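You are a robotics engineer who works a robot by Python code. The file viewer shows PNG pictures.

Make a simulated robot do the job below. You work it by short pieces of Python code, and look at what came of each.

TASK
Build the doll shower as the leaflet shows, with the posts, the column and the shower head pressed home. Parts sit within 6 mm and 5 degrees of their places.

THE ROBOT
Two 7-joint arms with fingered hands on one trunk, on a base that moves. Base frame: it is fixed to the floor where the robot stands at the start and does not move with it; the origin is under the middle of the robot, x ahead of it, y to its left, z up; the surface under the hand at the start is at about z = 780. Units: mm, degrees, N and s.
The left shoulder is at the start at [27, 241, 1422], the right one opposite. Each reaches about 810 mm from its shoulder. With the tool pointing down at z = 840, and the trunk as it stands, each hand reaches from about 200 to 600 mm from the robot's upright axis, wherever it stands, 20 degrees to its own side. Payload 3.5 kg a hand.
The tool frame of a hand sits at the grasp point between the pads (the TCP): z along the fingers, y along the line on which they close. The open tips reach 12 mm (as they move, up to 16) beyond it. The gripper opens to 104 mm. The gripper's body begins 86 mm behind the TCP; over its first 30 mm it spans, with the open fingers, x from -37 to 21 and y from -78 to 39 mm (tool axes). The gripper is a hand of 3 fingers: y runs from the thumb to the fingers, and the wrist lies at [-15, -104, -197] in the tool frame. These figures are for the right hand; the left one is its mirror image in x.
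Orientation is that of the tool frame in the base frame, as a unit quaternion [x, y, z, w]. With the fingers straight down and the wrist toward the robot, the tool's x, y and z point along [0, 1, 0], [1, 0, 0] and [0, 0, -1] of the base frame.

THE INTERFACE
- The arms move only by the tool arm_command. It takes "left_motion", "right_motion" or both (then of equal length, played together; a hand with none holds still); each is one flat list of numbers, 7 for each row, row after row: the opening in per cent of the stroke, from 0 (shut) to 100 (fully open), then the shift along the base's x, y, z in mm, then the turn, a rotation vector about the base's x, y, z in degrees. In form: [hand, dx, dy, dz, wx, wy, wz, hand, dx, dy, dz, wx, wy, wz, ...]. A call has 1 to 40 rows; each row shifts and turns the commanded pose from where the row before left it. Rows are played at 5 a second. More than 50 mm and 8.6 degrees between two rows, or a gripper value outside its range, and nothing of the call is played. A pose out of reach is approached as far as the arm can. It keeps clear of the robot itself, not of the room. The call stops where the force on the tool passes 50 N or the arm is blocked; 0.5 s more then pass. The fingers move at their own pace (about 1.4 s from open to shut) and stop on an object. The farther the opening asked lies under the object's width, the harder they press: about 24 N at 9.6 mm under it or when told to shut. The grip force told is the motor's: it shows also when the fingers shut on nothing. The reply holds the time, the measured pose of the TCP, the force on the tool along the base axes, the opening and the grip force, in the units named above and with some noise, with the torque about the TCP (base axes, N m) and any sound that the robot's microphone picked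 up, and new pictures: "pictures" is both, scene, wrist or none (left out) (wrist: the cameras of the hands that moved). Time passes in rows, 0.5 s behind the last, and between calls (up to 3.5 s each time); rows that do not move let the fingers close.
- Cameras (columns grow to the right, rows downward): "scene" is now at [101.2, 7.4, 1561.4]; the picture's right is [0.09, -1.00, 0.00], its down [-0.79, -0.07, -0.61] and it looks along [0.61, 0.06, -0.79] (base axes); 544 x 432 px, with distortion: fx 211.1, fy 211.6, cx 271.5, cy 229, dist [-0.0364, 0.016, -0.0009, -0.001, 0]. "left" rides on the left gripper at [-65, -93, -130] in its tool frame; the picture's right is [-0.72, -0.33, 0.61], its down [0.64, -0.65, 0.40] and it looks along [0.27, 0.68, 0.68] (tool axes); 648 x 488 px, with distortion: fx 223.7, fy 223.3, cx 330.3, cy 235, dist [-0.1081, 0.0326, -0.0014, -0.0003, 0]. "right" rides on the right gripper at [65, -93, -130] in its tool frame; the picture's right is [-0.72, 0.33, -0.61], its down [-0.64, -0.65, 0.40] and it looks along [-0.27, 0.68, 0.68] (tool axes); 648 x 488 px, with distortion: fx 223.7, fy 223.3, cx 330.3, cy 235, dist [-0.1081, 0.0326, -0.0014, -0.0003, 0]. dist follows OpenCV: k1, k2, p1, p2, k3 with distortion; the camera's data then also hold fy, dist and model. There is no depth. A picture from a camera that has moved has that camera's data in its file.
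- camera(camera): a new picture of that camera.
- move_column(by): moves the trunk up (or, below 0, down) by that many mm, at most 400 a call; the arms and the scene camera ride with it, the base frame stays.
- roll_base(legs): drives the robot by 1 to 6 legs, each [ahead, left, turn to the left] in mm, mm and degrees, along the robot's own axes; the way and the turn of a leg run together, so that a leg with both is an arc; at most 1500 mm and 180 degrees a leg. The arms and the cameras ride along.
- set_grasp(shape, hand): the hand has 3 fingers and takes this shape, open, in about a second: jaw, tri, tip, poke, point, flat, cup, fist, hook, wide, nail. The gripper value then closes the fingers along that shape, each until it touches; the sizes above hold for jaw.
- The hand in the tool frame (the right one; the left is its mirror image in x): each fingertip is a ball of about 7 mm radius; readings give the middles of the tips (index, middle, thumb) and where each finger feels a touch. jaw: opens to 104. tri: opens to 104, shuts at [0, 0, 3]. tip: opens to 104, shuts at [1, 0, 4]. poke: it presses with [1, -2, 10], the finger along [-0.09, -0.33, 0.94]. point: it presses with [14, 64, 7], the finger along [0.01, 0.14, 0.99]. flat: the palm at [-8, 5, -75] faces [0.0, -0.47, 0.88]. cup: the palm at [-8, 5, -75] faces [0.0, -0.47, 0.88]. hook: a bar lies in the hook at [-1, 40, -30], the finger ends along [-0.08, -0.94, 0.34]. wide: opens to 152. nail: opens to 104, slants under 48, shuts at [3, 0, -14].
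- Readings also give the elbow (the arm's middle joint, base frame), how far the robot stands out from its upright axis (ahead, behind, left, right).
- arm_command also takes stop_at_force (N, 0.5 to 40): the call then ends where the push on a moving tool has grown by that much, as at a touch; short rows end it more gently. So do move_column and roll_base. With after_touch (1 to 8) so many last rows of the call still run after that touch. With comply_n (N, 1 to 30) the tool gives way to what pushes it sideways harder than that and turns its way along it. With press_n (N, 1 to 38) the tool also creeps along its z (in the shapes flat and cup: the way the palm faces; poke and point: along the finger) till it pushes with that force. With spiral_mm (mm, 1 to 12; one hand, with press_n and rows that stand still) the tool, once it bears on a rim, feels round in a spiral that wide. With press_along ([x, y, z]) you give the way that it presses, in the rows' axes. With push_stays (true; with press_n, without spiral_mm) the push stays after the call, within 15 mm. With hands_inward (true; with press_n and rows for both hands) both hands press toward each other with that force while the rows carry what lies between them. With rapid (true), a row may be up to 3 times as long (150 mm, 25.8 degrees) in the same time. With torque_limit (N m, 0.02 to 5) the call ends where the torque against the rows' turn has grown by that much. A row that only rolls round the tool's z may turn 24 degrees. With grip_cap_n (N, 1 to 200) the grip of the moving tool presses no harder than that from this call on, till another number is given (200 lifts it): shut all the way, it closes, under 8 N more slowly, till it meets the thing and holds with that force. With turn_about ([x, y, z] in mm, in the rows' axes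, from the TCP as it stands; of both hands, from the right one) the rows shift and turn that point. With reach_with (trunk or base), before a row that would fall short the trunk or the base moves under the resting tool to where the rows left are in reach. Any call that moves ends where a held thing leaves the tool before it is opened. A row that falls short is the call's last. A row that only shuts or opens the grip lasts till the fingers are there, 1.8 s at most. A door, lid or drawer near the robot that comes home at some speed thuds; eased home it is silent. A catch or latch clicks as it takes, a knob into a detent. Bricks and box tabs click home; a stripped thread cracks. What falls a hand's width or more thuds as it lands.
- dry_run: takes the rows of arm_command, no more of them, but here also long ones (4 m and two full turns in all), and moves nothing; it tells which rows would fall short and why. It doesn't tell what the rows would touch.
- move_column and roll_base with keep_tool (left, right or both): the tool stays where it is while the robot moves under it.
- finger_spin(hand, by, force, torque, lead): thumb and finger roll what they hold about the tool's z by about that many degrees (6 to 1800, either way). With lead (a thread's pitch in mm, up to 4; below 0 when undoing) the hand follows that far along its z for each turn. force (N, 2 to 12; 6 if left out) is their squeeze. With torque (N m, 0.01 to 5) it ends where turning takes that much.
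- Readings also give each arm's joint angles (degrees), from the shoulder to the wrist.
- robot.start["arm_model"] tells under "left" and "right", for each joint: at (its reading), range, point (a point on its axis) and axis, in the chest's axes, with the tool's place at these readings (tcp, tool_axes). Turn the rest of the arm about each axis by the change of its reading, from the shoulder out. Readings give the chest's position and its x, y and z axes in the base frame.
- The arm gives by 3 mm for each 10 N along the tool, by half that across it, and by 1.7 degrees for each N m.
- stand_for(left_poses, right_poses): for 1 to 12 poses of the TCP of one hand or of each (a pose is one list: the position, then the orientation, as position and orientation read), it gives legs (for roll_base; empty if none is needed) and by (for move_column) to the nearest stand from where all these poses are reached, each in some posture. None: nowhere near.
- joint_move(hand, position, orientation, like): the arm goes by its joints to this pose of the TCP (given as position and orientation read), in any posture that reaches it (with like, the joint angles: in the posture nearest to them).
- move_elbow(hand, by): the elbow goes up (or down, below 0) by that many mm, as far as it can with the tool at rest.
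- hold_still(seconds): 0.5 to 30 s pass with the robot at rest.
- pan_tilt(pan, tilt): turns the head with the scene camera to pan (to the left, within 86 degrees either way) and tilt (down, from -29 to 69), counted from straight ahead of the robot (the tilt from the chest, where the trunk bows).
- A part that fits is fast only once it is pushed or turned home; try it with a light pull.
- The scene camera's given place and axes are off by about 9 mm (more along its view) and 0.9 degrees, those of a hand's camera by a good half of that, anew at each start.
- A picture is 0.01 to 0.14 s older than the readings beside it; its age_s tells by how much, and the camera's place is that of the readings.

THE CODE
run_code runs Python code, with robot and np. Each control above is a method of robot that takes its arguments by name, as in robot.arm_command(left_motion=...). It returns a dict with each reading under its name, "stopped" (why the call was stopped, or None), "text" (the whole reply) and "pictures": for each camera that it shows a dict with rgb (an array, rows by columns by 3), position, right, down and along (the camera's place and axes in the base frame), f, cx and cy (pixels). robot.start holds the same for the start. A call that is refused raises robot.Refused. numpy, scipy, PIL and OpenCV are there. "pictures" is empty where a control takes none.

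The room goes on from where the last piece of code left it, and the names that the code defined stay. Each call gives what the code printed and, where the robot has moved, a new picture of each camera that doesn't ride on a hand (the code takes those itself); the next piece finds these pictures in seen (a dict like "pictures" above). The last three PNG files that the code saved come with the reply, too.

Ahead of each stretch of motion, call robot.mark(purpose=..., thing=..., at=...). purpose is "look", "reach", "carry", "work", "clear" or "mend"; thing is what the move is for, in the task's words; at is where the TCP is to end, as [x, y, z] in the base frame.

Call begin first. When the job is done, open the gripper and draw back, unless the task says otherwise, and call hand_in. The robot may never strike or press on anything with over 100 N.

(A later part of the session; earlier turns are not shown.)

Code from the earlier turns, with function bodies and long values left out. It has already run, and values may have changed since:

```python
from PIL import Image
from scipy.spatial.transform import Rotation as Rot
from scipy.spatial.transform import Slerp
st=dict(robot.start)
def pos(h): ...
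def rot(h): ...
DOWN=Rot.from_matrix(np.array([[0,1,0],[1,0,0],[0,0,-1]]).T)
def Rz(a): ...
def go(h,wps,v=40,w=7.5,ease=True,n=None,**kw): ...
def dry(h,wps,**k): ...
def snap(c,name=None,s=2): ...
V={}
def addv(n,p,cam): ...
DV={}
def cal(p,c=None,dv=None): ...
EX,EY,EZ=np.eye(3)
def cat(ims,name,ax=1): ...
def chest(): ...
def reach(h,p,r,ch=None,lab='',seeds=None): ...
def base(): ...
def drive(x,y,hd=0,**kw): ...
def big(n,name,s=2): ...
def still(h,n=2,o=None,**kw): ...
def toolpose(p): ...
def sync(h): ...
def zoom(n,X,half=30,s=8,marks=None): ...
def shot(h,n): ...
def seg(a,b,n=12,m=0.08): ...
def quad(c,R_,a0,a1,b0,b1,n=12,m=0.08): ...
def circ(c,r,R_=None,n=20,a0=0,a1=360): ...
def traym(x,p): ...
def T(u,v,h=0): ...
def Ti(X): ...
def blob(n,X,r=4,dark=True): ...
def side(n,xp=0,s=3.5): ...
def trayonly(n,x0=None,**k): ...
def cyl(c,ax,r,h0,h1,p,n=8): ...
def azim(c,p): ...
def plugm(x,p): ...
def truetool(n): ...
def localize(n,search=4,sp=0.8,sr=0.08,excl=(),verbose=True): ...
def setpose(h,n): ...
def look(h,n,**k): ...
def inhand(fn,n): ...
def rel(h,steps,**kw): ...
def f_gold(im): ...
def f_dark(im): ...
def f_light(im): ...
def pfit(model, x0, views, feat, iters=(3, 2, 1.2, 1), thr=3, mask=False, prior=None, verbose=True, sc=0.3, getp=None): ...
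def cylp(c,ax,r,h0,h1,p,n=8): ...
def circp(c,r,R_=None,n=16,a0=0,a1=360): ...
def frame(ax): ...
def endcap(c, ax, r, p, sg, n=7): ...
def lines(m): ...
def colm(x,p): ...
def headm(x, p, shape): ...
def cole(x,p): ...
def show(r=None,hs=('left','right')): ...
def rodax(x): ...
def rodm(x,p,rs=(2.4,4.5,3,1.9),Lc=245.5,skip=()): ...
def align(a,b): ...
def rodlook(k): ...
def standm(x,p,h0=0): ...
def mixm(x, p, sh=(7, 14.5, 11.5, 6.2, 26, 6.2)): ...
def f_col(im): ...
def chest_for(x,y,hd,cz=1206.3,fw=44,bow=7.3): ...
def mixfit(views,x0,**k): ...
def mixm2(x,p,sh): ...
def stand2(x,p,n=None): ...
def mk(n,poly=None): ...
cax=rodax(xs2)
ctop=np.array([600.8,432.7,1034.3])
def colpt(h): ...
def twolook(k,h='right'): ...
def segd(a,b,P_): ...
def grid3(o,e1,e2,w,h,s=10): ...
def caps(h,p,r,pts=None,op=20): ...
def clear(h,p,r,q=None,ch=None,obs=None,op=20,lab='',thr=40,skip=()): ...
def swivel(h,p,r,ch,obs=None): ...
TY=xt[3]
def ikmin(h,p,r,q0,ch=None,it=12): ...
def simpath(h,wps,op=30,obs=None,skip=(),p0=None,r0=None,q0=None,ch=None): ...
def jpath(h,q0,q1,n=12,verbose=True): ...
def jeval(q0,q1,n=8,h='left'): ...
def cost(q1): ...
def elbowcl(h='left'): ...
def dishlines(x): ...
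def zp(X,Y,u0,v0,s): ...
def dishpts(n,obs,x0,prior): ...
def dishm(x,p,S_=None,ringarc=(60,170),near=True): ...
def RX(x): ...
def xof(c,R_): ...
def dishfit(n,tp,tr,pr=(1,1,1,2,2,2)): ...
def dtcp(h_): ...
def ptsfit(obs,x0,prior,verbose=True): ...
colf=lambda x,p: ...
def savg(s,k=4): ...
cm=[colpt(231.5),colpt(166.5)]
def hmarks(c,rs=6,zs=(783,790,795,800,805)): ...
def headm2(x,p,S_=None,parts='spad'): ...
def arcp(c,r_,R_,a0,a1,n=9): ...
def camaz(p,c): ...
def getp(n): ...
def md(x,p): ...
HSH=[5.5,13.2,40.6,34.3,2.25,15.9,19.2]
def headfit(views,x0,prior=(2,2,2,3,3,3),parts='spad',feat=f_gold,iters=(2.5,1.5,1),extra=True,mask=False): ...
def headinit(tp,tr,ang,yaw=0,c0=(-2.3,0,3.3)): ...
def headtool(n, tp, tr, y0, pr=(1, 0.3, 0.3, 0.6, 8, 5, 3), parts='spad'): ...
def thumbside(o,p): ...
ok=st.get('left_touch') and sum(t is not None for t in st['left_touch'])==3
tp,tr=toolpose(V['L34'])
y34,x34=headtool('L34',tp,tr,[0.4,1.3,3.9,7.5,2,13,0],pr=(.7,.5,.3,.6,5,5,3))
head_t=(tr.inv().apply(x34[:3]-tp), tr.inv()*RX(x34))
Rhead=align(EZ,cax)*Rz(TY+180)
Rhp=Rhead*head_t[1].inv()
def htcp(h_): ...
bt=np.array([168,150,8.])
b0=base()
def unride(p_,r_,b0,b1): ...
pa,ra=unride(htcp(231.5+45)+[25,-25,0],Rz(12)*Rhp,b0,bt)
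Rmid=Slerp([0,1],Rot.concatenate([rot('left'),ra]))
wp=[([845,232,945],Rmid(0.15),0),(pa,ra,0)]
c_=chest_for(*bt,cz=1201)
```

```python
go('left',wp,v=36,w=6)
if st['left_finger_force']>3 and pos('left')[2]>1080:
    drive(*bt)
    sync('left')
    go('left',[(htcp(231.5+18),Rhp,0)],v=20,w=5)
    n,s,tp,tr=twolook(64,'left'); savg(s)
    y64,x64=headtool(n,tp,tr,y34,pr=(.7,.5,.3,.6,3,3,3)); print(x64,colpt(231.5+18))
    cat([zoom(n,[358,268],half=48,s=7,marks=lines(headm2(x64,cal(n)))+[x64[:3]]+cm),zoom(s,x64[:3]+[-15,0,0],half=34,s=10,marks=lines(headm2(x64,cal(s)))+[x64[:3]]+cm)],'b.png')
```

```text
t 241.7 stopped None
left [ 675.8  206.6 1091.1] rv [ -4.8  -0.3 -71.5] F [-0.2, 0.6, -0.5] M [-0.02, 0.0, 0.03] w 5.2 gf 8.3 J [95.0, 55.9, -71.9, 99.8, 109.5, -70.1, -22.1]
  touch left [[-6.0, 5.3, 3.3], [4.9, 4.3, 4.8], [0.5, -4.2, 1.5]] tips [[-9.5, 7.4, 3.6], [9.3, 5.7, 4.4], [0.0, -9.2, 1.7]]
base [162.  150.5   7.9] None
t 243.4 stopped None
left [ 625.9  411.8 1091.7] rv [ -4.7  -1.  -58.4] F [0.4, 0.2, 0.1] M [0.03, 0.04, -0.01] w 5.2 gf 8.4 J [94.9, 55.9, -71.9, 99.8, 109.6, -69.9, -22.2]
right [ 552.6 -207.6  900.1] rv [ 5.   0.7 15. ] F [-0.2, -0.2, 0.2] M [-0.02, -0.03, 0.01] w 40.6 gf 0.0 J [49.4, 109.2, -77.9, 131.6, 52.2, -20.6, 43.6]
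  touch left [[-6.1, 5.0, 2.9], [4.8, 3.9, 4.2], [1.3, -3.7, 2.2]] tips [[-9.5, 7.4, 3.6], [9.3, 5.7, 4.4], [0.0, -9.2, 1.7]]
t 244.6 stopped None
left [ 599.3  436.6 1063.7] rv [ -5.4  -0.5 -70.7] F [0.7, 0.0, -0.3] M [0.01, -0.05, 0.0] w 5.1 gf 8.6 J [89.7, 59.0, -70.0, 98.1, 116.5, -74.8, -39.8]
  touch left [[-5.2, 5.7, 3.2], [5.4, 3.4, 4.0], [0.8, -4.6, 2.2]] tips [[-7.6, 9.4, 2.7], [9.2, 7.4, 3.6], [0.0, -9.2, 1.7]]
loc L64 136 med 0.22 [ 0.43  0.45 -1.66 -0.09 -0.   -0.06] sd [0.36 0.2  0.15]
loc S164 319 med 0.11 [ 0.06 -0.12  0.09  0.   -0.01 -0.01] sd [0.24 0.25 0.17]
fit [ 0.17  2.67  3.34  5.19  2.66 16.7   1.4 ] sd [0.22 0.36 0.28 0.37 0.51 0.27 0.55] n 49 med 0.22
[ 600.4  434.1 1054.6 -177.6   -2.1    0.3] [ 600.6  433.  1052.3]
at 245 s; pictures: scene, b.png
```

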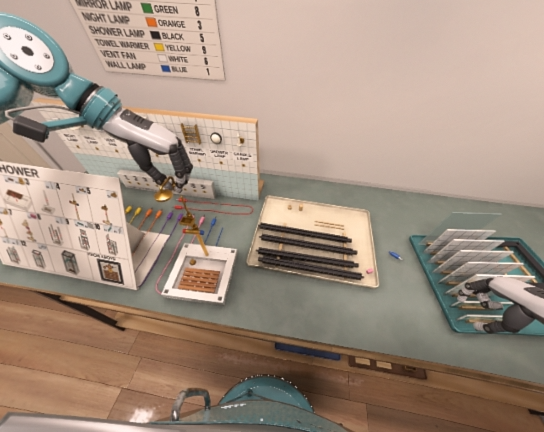

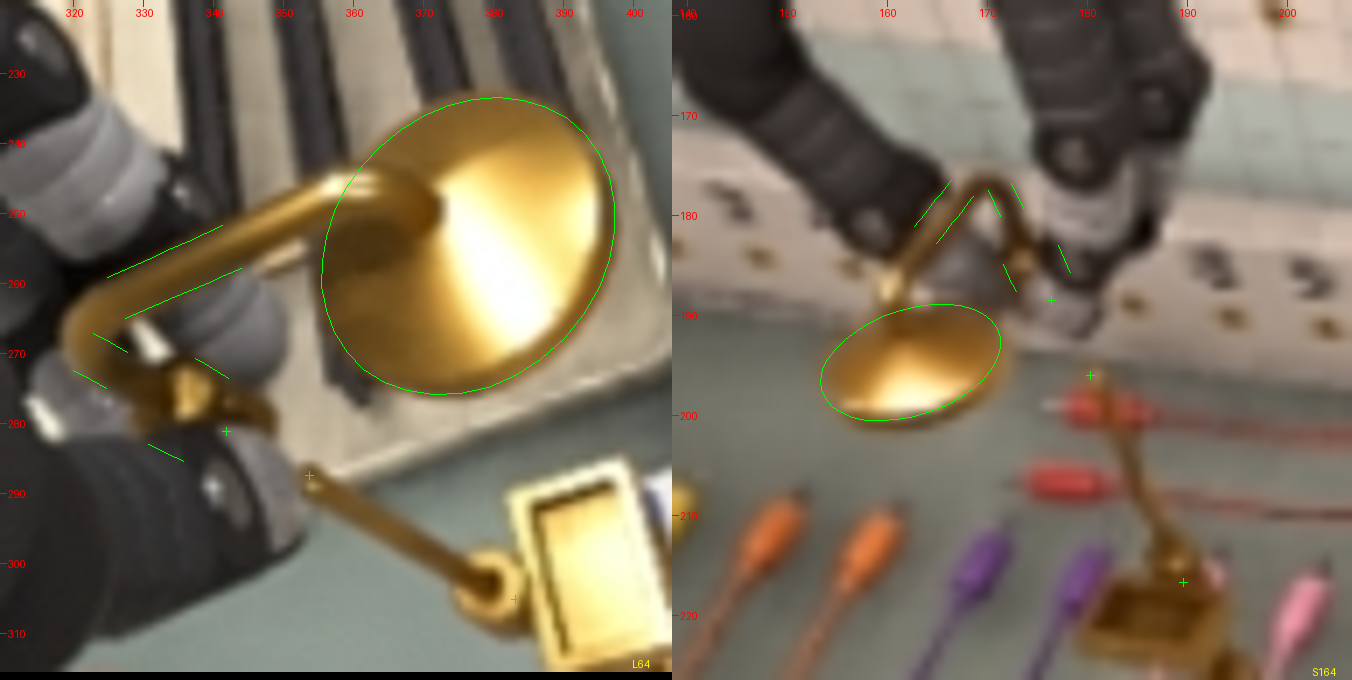

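```python
def headcol(n,s,x0,c0=(0,0),show_=True,top=True):
    ps={n:cal(n),s:cal(s)}
    def gp(k): p=dict(ps[k]); p['nm']=k; return p
    def md(x,p):
        R_=RX(x); c=np.array(x[:3]); az=camaz(p,c)-x[3]; hand=p['nm']==n
        out=headm2(x[:6],p,None,'pa')
        cd=c+R_.apply([HSH[2],0,HSH[6]])
        out+=[arcp(cd,HSH[5],R_,az+95,az+265,20), arcp(cd-R_.apply([0,0,x[8]]),HSH[5],R_,az-80,az+80,20)]
        if hand:
            o=cylp(c,R_.apply(EZ),HSH[0],1.5,HSH[1]-2,p,6); o.pop(thumbside(o,p)); out+=o
        ct_=ctop+[x[6],x[7],0]
        out+=cylp(ct_,cax,1.9,-45,-4 if top else -20,p,16)
        return out
    x=pfit(md,np.r_[x0,c0,2.5],[n,s],f_gold,iters=(2.5,1.5,1,1),thr=5,prior=[2,2,2,3,3,3,1,1,.7],getp=gp)
    d=x[:3]-(ctop+[x[6],x[7],0]); d_=d-cax*(d@cax); print('offset from axis',np.round(d_,2),'gap',round(d@cax,2))
    if show_: cat([zoom(n,[358,270],half=46,s=8,marks=lines(md(x,gp(n)))+[x[:3],ctop+[x[6],x[7],0]]),zoom(s,x[:3]+[-15,0,0],half=28,s=13,marks=lines(md(x,gp(s)))+[x[:3],ctop+[x[6],x[7],0]])],'b.png')
    return x,d_
xx,d_=headcol(n,s,x64)
```

```text
fit [ 601.01  434.06 1054.56 -177.36   -0.37   -0.2     0.6     0.45    1.85] sd [0.19 0.21 0.24 0.22 0.36 0.48 0.13 0.12 0.23] n 161 med 0.23
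offset from axis [-0.2  0.6 -0. ] gap 20.28
at 245 s; pictures: b.png
```

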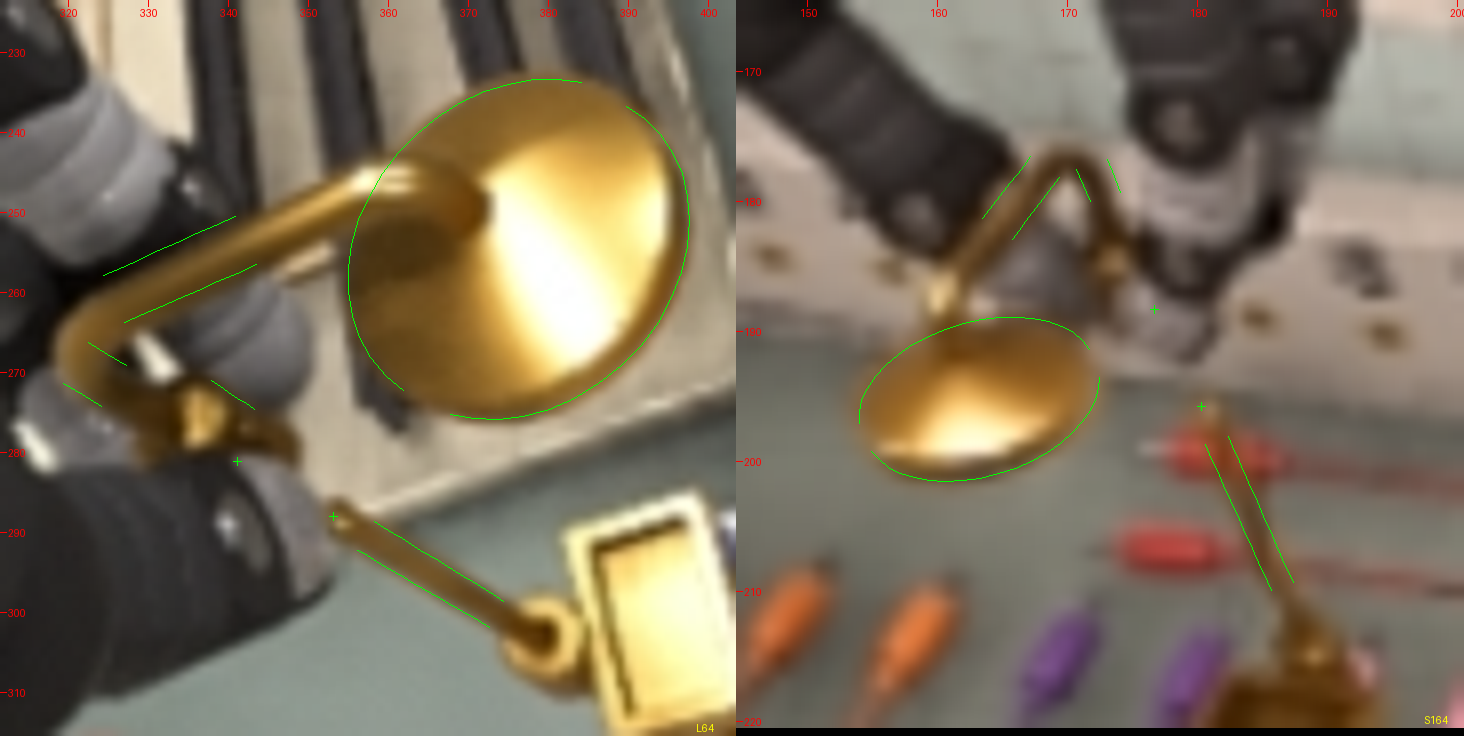

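```python
ctop=ctop+[xx[6],xx[7],0]*np.array(0.7); print(ctop,colpt(231.5))
head_t=(tr.inv().apply(xx[:3]-tp), tr.inv()*RX(xx[:6])); print(head_t[0]); Rhp=Rhead*head_t[1].inv()
def htcp(g): return ctop+cax*g-Rhp.apply(head_t[0])
go('left',[(htcp(4),Rhp,0)],v=10)
n,s,tp,tr=twolook(65,'left'); savg(s)
x0_=xof(tp+tr.apply(head_t[0]),tr*head_t[1]); print(x0_)
xx,d_=headcol(n,s,x0_,top=False)
```

```text
[ 601.2  433.  1034.3] [ 601.2  433.  1034.3]
[1.  2.8 8.5]
t 246.0 stopped None
left [ 600.7  435.1 1047.7] rv [ -5.2  -1.3 -67. ] F [0.1, 0.8, -0.3] M [0.0, -0.03, -0.03] w 5.1 gf 8.2 J [87.4, 60.8, -70.5, 100.9, 114.0, -70.2, -37.0]
  touch left [[-4.9, 5.0, 3.0], [4.5, 3.5, 4.1], [0.7, -4.2, 1.6]] tips [[-7.8, 7.5, 2.8], [9.2, 7.4, 3.6], [0.0, -9.2, 1.7]]
loc L65 131 med 0.2 [ 0.18  1.22  0.02 -0.01  0.05  0.02] sd [0.33 0.2  0.14]
loc S165 319 med 0.11 [ 0.25 -0.08  0.07  0.01 -0.03 -0.01] sd [0.24 0.25 0.17]
[ 601.4  432.8 1038.1 -173.7   -0.6   -0.8]
fit [ 600.78  433.13 1037.57 -173.55    0.04    0.61   -0.17   -0.26    2.01] sd [0.2  0.21 0.24 0.21 0.37 0.5  0.12 0.1  0.24] n 177 med 0.21
offset from axis [-0.2  0.3 -0. ] gap 3.28
at 246 s; pictures: scene, b.png
```

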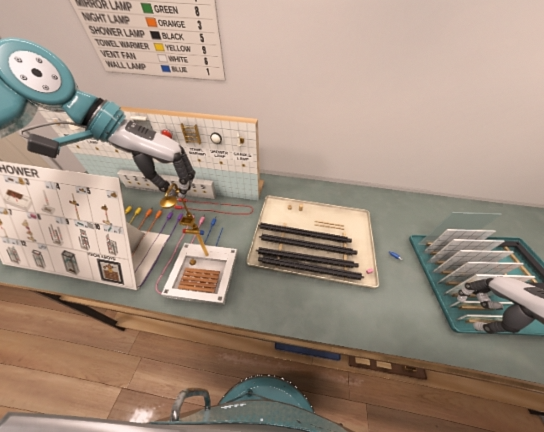

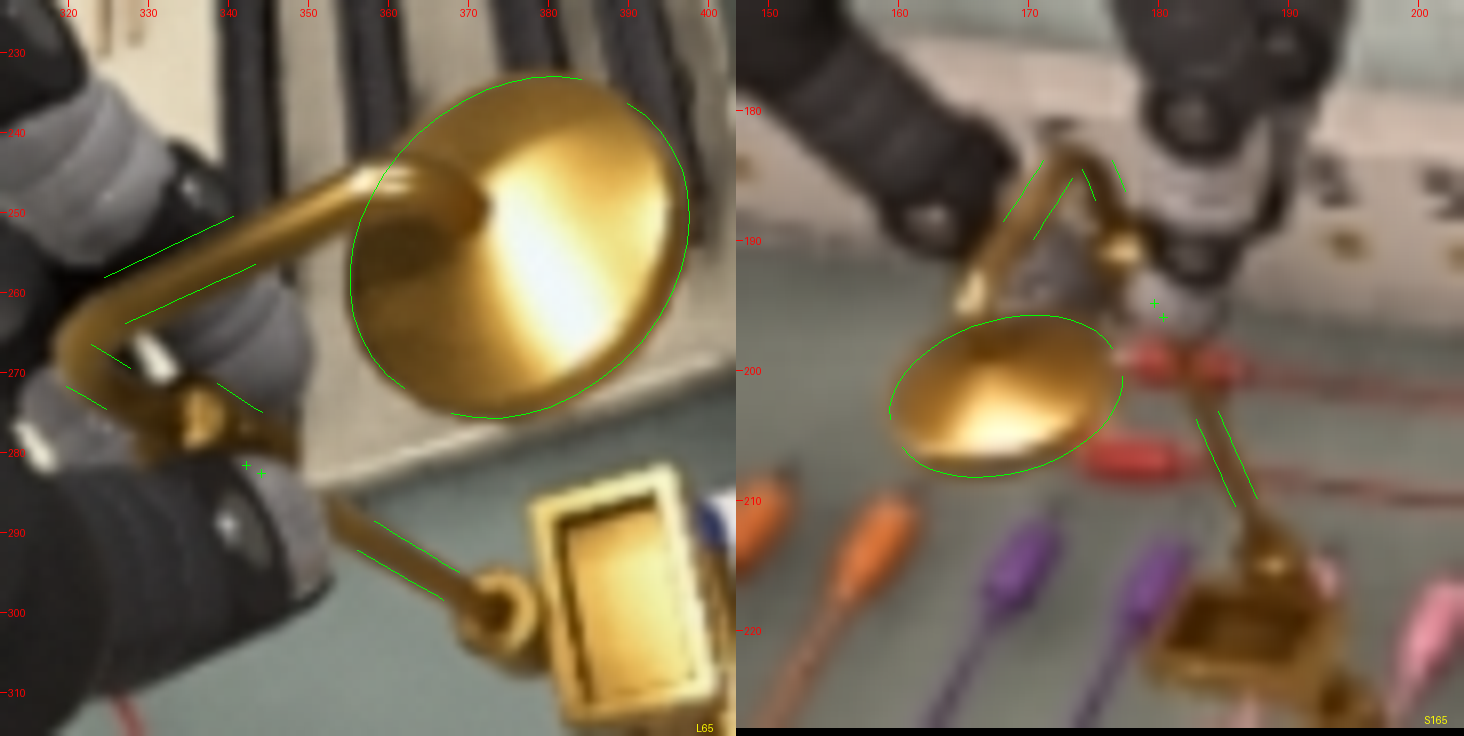

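```python
head_t=(tr.inv().apply(xx[:3]-tp), tr.inv()*RX(xx[:6])); print(head_t[0])
robot.mark(purpose='work',thing='shower head (press home)',at=[float(a) for a in htcp(-11)])
stp=-cax*1.5
r=rel('left',[stp+[0.1,-0.2,0]]+[stp]*9,stop_at_force=3,grip_cap_n=20)
n,s,tp,tr=twolook(66,'left'); savg(s)
x0_=xof(tp+tr.apply(head_t[0]),tr*head_t[1]); print(x0_)
xx,d_=headcol(n,s,x0_,top=False)
```

```text
[0.6 2.2 9.1]
t 247.3 stopped stopped in row 4 (left hand): the force on the tool changed by as much as was asked; the commanded pose now lies on the row's line, as far along as the tool got
left [ 600.9  435.  1046. ] rv [ -5.2  -1.3 -67. ] F [0.5, 0.0, -1.1] M [0.0, 0.0, 0.0] w 3.5 gf 16.6 J [87.1, 60.7, -70.5, 100.9, 113.8, -70.0, -37.1]
  !! stopped in row 4 (left hand): the force on the tool changed by as much as was asked; the commanded pose now lies on the row's line, as far along as the tool got
  touch left [[-6.6, 6.4, 3.7], [4.5, 3.9, 3.4], [0.5, -2.5, 1.6]] tips [[-9.1, 8.4, 3.1], [8.9, 5.3, 4.1], [0.8, -7.0, 2.2]]
loc L66 133 med 0.19 [ 0.32 -0.58 -0.55 -0.05 -0.07 -0.03] sd [0.33 0.19 0.14]
loc S166 320 med 0.12 [ 0.21 -0.05  0.09  0.01 -0.02 -0.01] sd [0.24 0.25 0.17]
[ 601.1  432.9 1035.7 -173.6    0.     0.6]
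fit [ 599.63  433.27 1035.96 -180.52    1.32    4.36   -0.47   -1.41    2.4 ] sd [0.45 0.36 0.29 0.34 0.68 0.97 0.12 0.1  0.47] n 122 med 0.21
offset from axis [-1.1  1.6 -0. ] gap 1.69
at 247 s; pictures: scene, b.png
```

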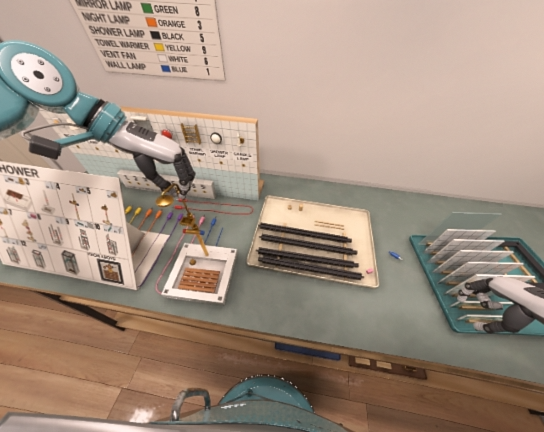

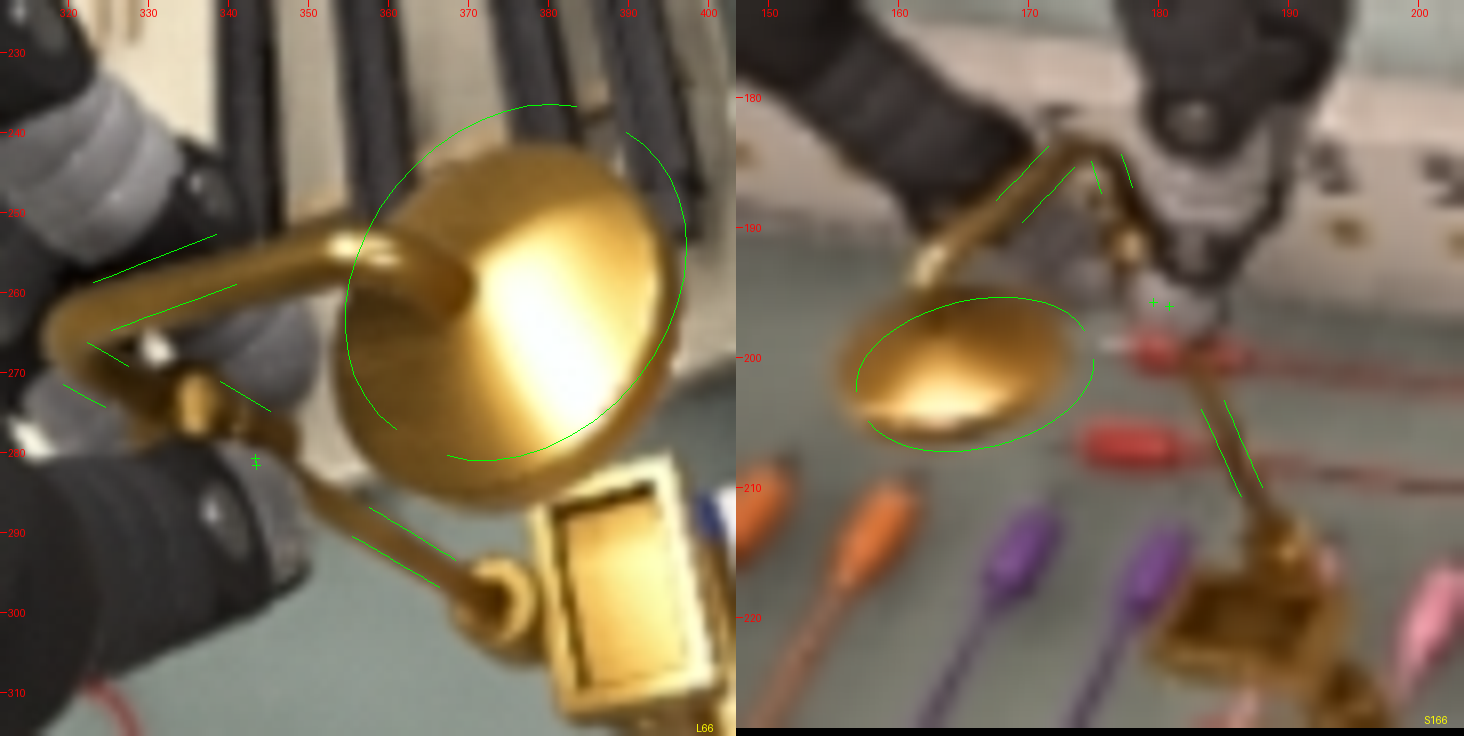

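```python
x0_=np.array([600.3,431.8,1035.5,-189,1,3])
xx,d_=headcol(n,s,x0_,c0=(-0.4,-1.4),top=False)
xx,d_=headcol(n,s,xx[:6],c0=xx[6:8],top=False)
print(tr.inv().apply(xx[:3]-tp))
```

```text
fit [ 601.04  431.67 1035.76 -188.58    1.42    2.88   -0.46   -1.45    1.61] sd [0.2  0.23 0.27 0.23 0.39 0.51 0.12 0.1  0.27] n 166 med 0.21
offset from axis [0.3 0.1 0. ] gap 1.46
fit [ 600.92  431.16 1035.63 -188.99    0.79    3.14   -0.44   -1.42    1.58] sd [0.21 0.24 0.27 0.25 0.4  0.52 0.12 0.09 0.26] n 163 med 0.18
offset from axis [ 0.1 -0.5  0. ] gap 1.32
[-0.2  3.8  9.3]
at 247 s; pictures: b.png
```

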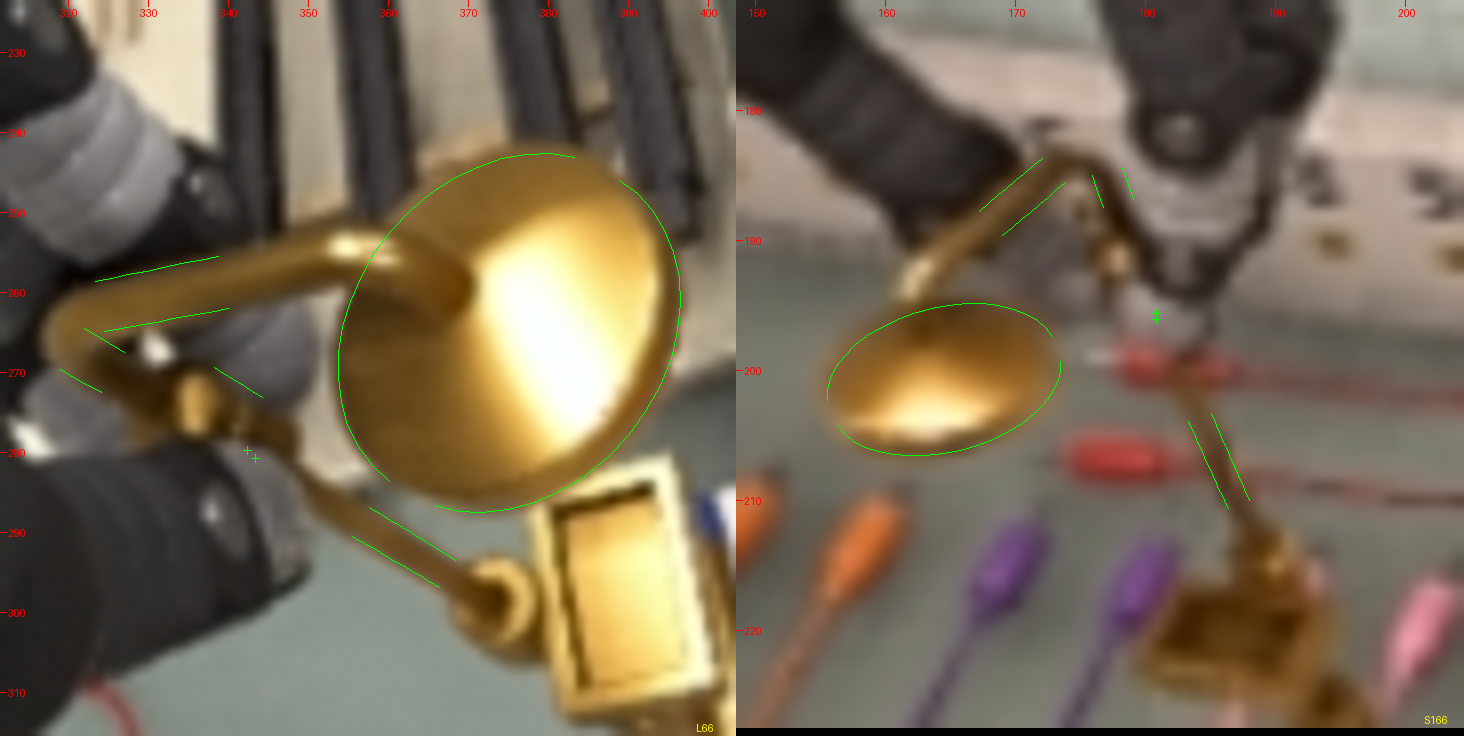

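```python
head_t=(tr.inv().apply(xx[:3]-tp), tr.inv()*RX(xx[:6])); head_t=(head_t[0]+[0,-0.3,0],head_t[1]); Rhp=Rhead*head_t[1].inv()
print(np.degrees((Rhp*tr.inv()).as_rotvec()),htcp(1.3)-tp)
go('left',[(htcp(1.0),Rhp,0)],v=5,w=3,stop_at_force=5)
n,s,tp,tr=twolook(67,'left'); savg(s)
x0_=xof(tp+tr.apply(head_t[0]),tr*head_t[1]); print(x0_)
xx,d_=headcol(n,s,x0_,top=False)
```

```text
[-1.4 -3.6 15.2] [-1.2  1.4 -0.2]
t 249.2 stopped None
left [ 600.9  435.6 1045.5] rv [ -4.1  -6.  -52.2] F [0.1, 0.4, -0.3] M [0.02, 0.01, 0.01] w 3.5 gf 13.9 J [85.5, 68.0, -70.7, 112.5, 103.5, -57.6, -19.3]
  touch left [[-5.0, 6.0, 3.5], [4.4, 5.0, 4.4], [0.0, -2.2, 1.5]] tips [[-8.4, 9.0, 4.7], [8.5, 3.7, 2.4], [0.8, -7.0, 2.2]]
loc L67 142 med 0.24 [ 1.05 -0.11 -0.45 -0.1  -0.01  0.04] sd [0.28 0.2  0.14]
loc S167 327 med 0.1 [ 0.17 -0.06 -0.02  0.01 -0.02 -0.01] sd [0.24 0.25 0.17]
[ 601.1  431.8 1035.1 -173.9   -1.1   -0.7]
fit [ 601.36  433.55 1033.98 -169.5     0.72    0.15   -0.18   -1.22    2.71] sd [0.25 0.19 0.28 0.21 0.32 0.59 0.15 0.08 0.27] n 165 med 0.2
offset from axis [ 0.3  1.8 -0. ] gap -0.29
at 249 s; pictures: scene, b.png
```

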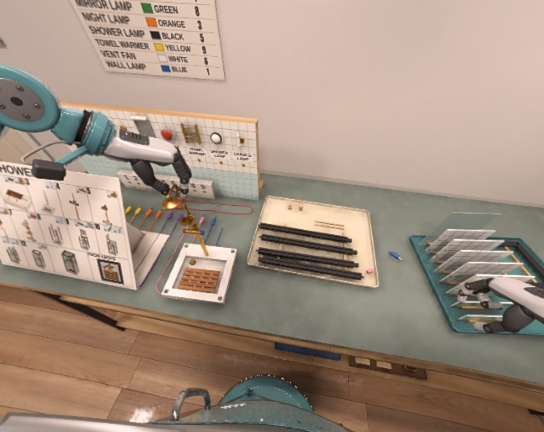

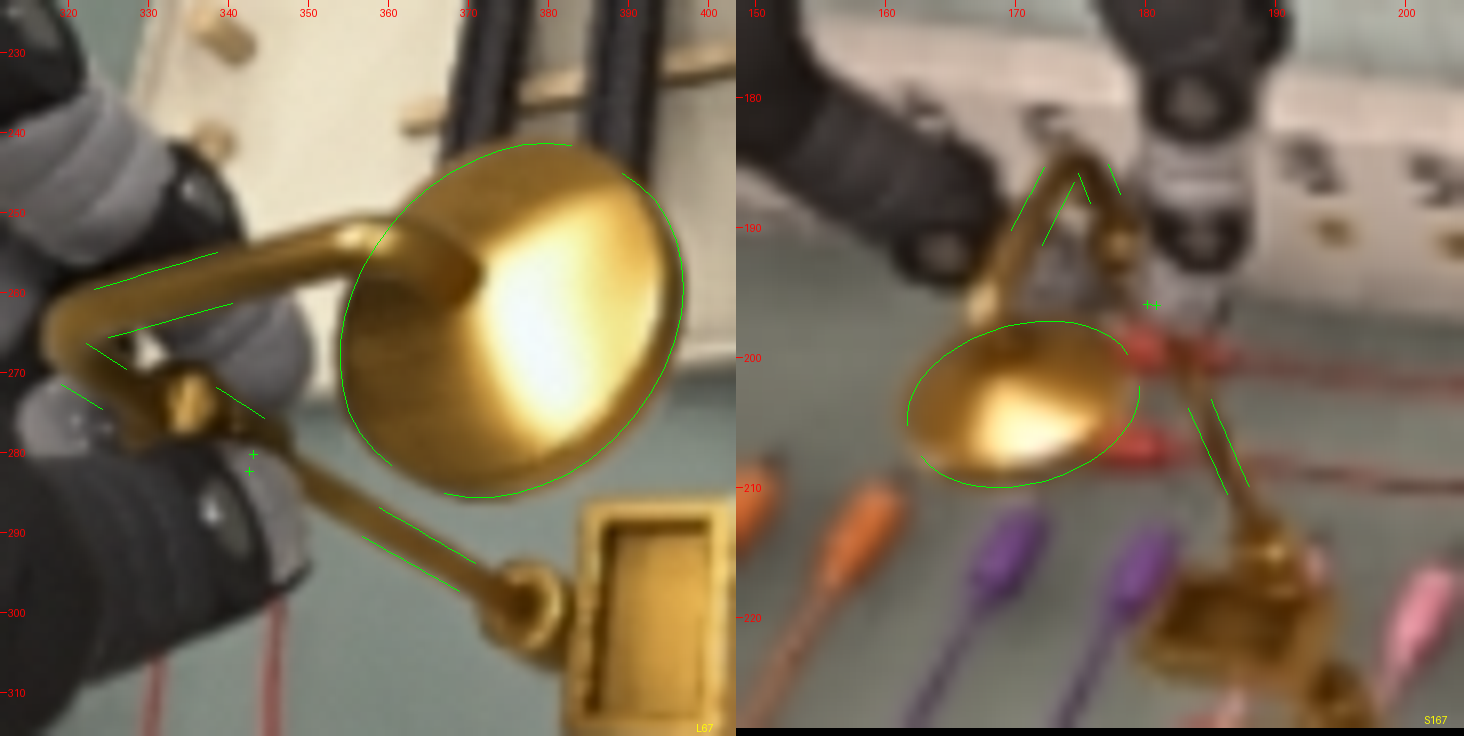

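```python
def goldimg(n):
    g=np.clip(f_gold(V[n]['rgb'])*1.7,0,255).astype('u1'); V['G']=dict(V[n]); V['G']['rgb']=np.dstack([g]*3); DV['G']=DV[n] if n in DV else None
    if DV['G'] is None: del DV['G']
    return 'G'
def sockl(x):
    R_=RX(x); c=np.array(x[:3]); return [np.array([c+R_.apply([HSH[0]*np.cos(t),HSH[0]*np.sin(t),h_]) for t in np.linspace(0,2*np.pi,24)]) for h_ in (0,HSH[1])]+[np.array([c,c+R_.apply([0,0,HSH[3]]),c+R_.apply([HSH[2],0,HSH[3]]),c+R_.apply([HSH[2],0,HSH[6]])])]
ims=[]
for k,x_ in (('L67',xx[:6]),):
    ims.append(zoom(k,[338,273],half=24,s=14)); ims.append(zoom(goldimg(k),[338,273],half=24,s=14,marks=sockl(x_)+[np.array([ctop+[xx[6],xx[7],0],ctop+[xx[6],xx[7],0]-cax*30])]))
cat(ims,'a.png')
cat([zoom('S167',[176,195],half=18,s=18),zoom(goldimg('S167'),[176,195],half=18,s=18,marks=sockl(xx[:6])+[np.array([ctop+[xx[6],xx[7],0],ctop+[xx[6],xx[7],0]-cax*30])])],'b.png')
```

```text
at 249 s; pictures: a.png, b.png
```

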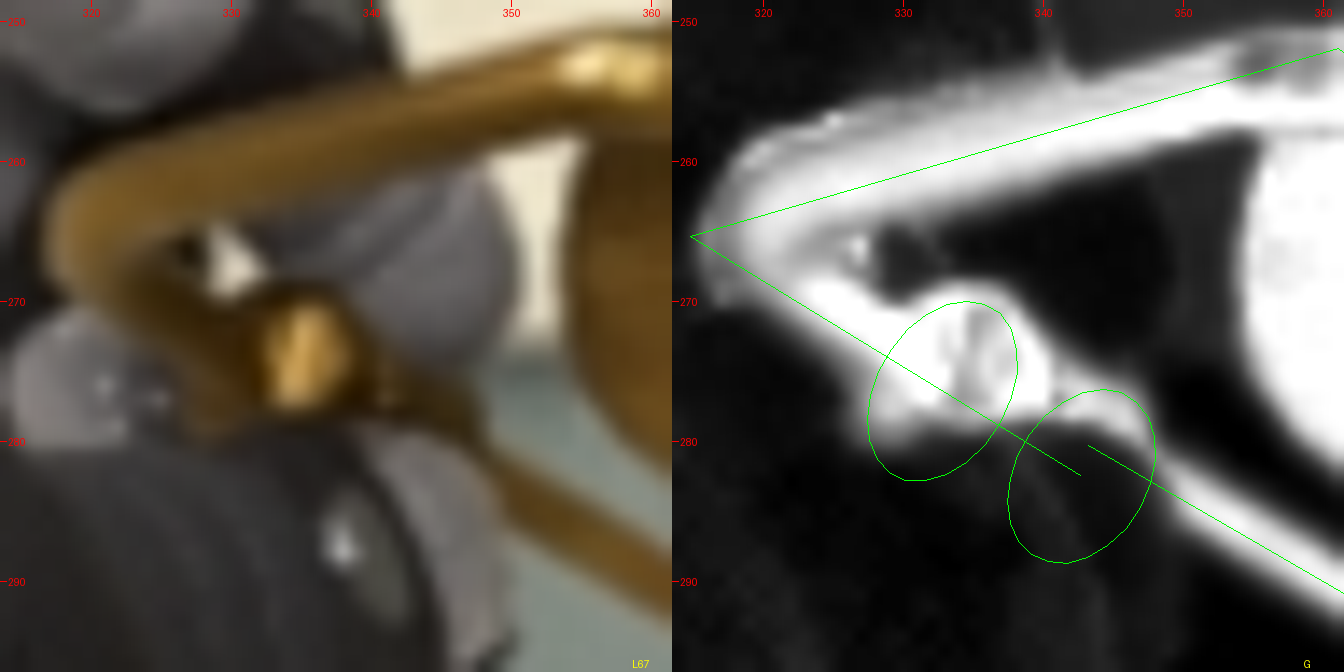

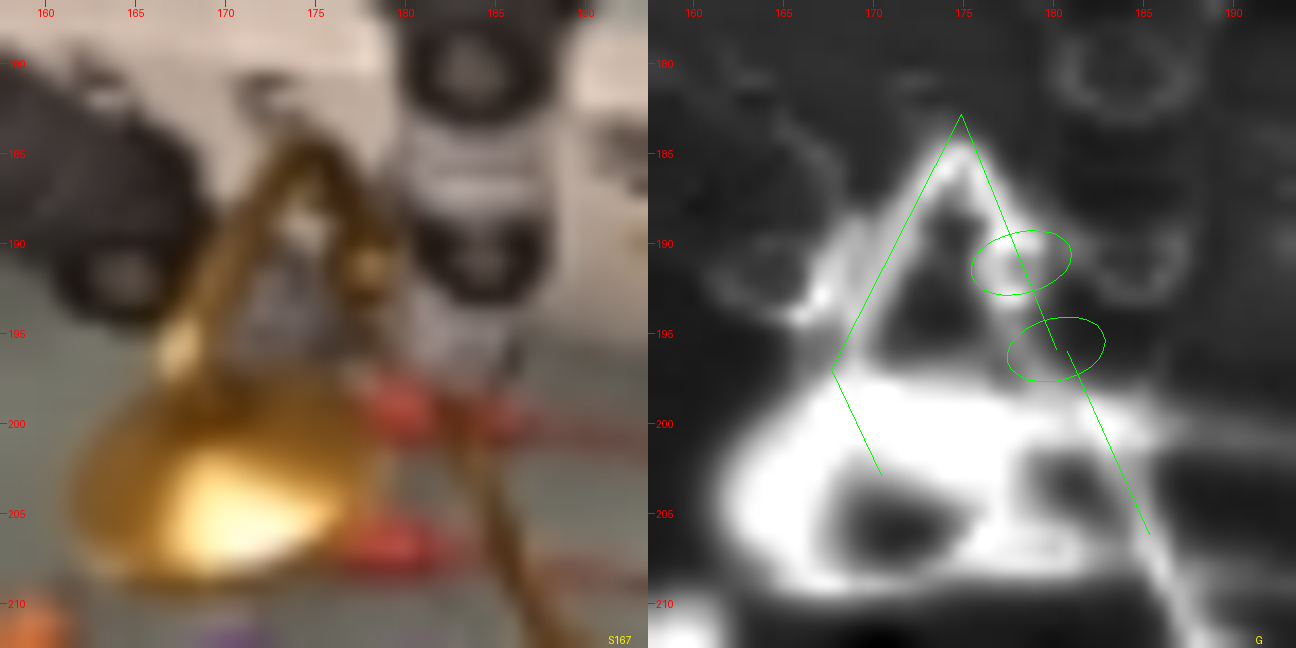

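```python
stp=-cax*1.5
r=rel('left',[np.r_[stp*.6+[0.2,0.6,0],0,0,-1],np.r_[stp*.8+[0.1,0.5,0],0,0,-1]]+[stp]*7,stop_at_force=5)
n,s,tp,tr=twolook(68,'left'); savg(s)
head_t2=head_t
x0_=xof(tp+tr.apply(head_t[0]),tr*head_t[1]); x0_[3]+=2.5; print(x0_)
xx,d_=headcol(n,s,x0_,top=False)
```

```text
t 251.2 stopped stopped in row 8 (left hand): the force on the tool changed by as much as was asked; the commanded pose now lies on the row's line, as far along as the tool got
left [ 599.6  436.4 1038.6] rv [ -4.3  -6.1 -54. ] F [-0.2, 0.9, -0.2] M [-0.01, -0.02, -0.04] w 1.9 gf 19.8 J [84.5, 67.6, -70.5, 111.4, 104.7, -57.7, -22.5]
  !! stopped in row 8 (left hand): the force on the tool changed by as much as was asked; the commanded pose now lies on the row's line, as far along as the tool got
  touch left [[-5.7, 7.1, 1.8], [5.7, 7.9, 1.5], [-0.4, 0.7, 0.8]] tips [[-10.2, 7.2, 2.9], [8.3, 2.3, 3.0], [-1.2, -3.4, 0.9]]
loc L68 140 med 0.22 [ 0.95  0.62 -0.07  0.02  0.1   0.03] sd [0.28 0.21 0.15]
loc S168 324 med 0.1 [ 0.23 -0.07 -0.04  0.01 -0.02 -0.01] sd [0.24 0.25 0.17]
[ 601.4  432.9 1029.4 -173.2   -1.    -0.8]
fit [ 601.24  432.4  1025.35 -175.93    0.4     0.98    0.14   -0.15    2.33] sd [0.64 0.78 0.38 0.54 1.21 1.19 0.81 0.78 0.53] n 41 med 0.36
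offset from axis [-0.2 -0.3  0. ] gap -8.95
at 252 s; pictures: scene, b.png
```

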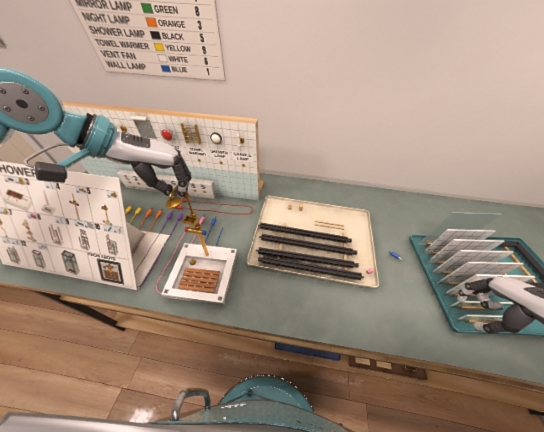

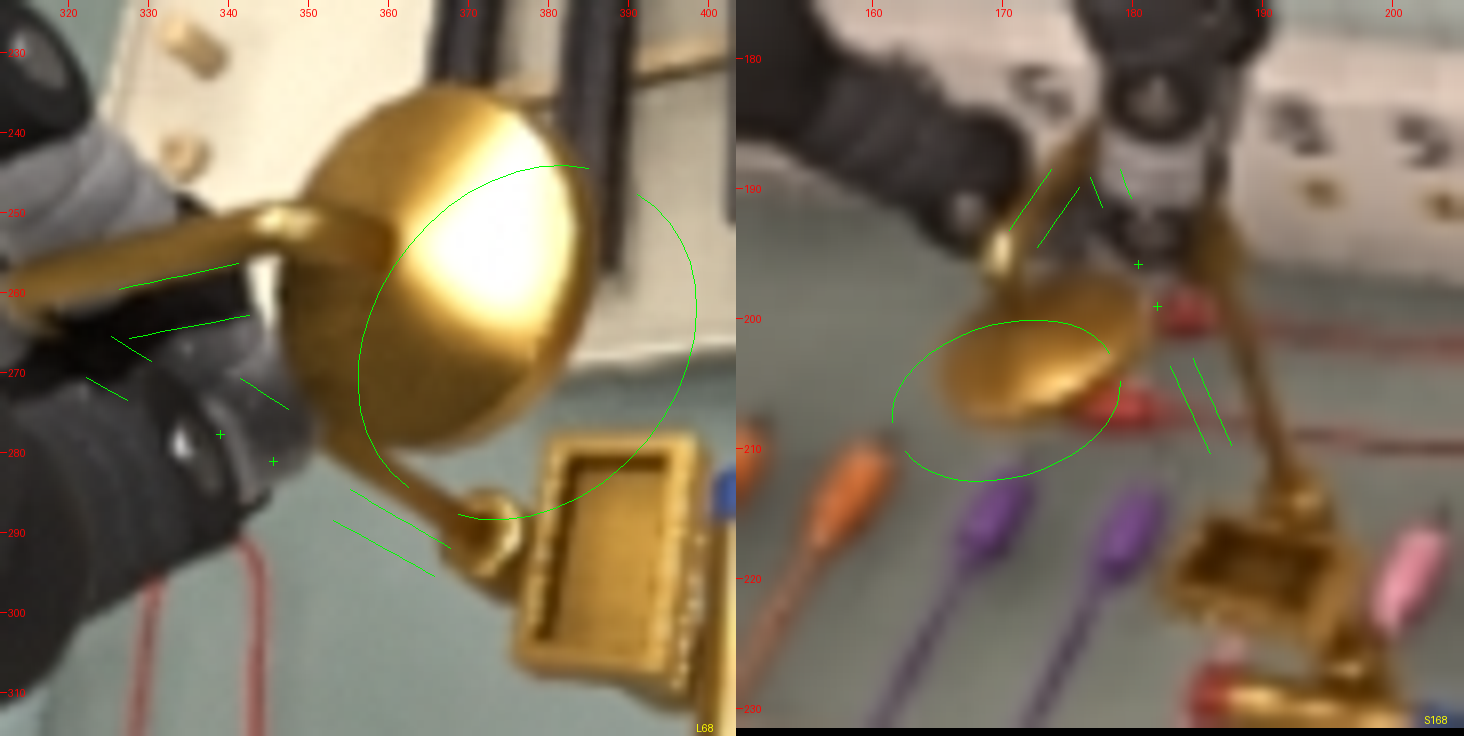

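```python
Image.fromarray(zoom('L68',[345,265],half=65,s=7)).save('a.png')
Image.fromarray(zoom('S168',[185,212],half=45,s=10,marks=[np.array([colpt(0),colpt(231.5)])])).save('b.png')
addv('R60',dict(snap('right'),cam='right'),'right'); big('R60','c.png',1.5)
print(st['text'])
```

```text
clock: 251.2
left_position: [599.6, 436.4, 1038.6]
left_orientation: [0.949, 0.308, 0.011, 0.062]
left_wrist_force: [-0.2, 0.9, -0.2]
left_moment: [-0.01, -0.02, -0.04]
left_grip_width: 1.9
left_finger_force: 19.8
left_shape: tri
left_fingertips: [[-10.2, 7.2, 2.9], [8.3, 2.3, 3.0], [-1.2, -3.4, 0.9]]
left_touch: [[-5.7, 7.1, 1.8], [5.7, 7.9, 1.5], [-0.4, 0.7, 0.8]]
left_joint angles: [84.5, 67.6, -70.5, 111.4, 104.7, -57.7, -22.5]
left_elbow: [296.8, 683.3, 1180.1]
right_position: [553.4, -206.9, 901.3]
right_orientation: [0.607, 0.793, 0.026, -0.035]
right_wrist_force: [-0.8, 0.1, 0.2]
right_moment: [-0.02, -0.01, 0.0]
right_grip_width: 40.6
right_finger_force: 0.1
right_shape: tip
right_fingertips: [[-0.1, 28.8, 4.1], [-8.8, -2.9, -47.2], [-0.6, -28.5, 3.1]]
right_joint angles: [49.4, 109.2, -77.9, 131.7, 52.2, -20.6, 43.6]
right_elbow: [260.0, -374.2, 1261.5]
left joints allow a turn about the tool's z of: [160.0, -170.0]
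trunk travel left (down, up): [-299.0, 455.0]
robot x, y, heading: [162.0, 150.8, 8.0]
stands out: [506.0, 240.0, 579.0, 598.0]
chest position: [212.8, 158.7, 1204.7]
chest axes: [[0.982, 0.1389, -0.128], [-0.1401, 0.9901, 0.0], [0.1267, 0.0179, 0.9918]]
head pan, tilt: [5.1, 52.1]
stopped in row 8 (left hand): the force on the tool changed by as much as was asked; the commanded pose now lies on the row's line, as far along as the tool got
at 252 s; pictures: a.png, b.png, c.png
```

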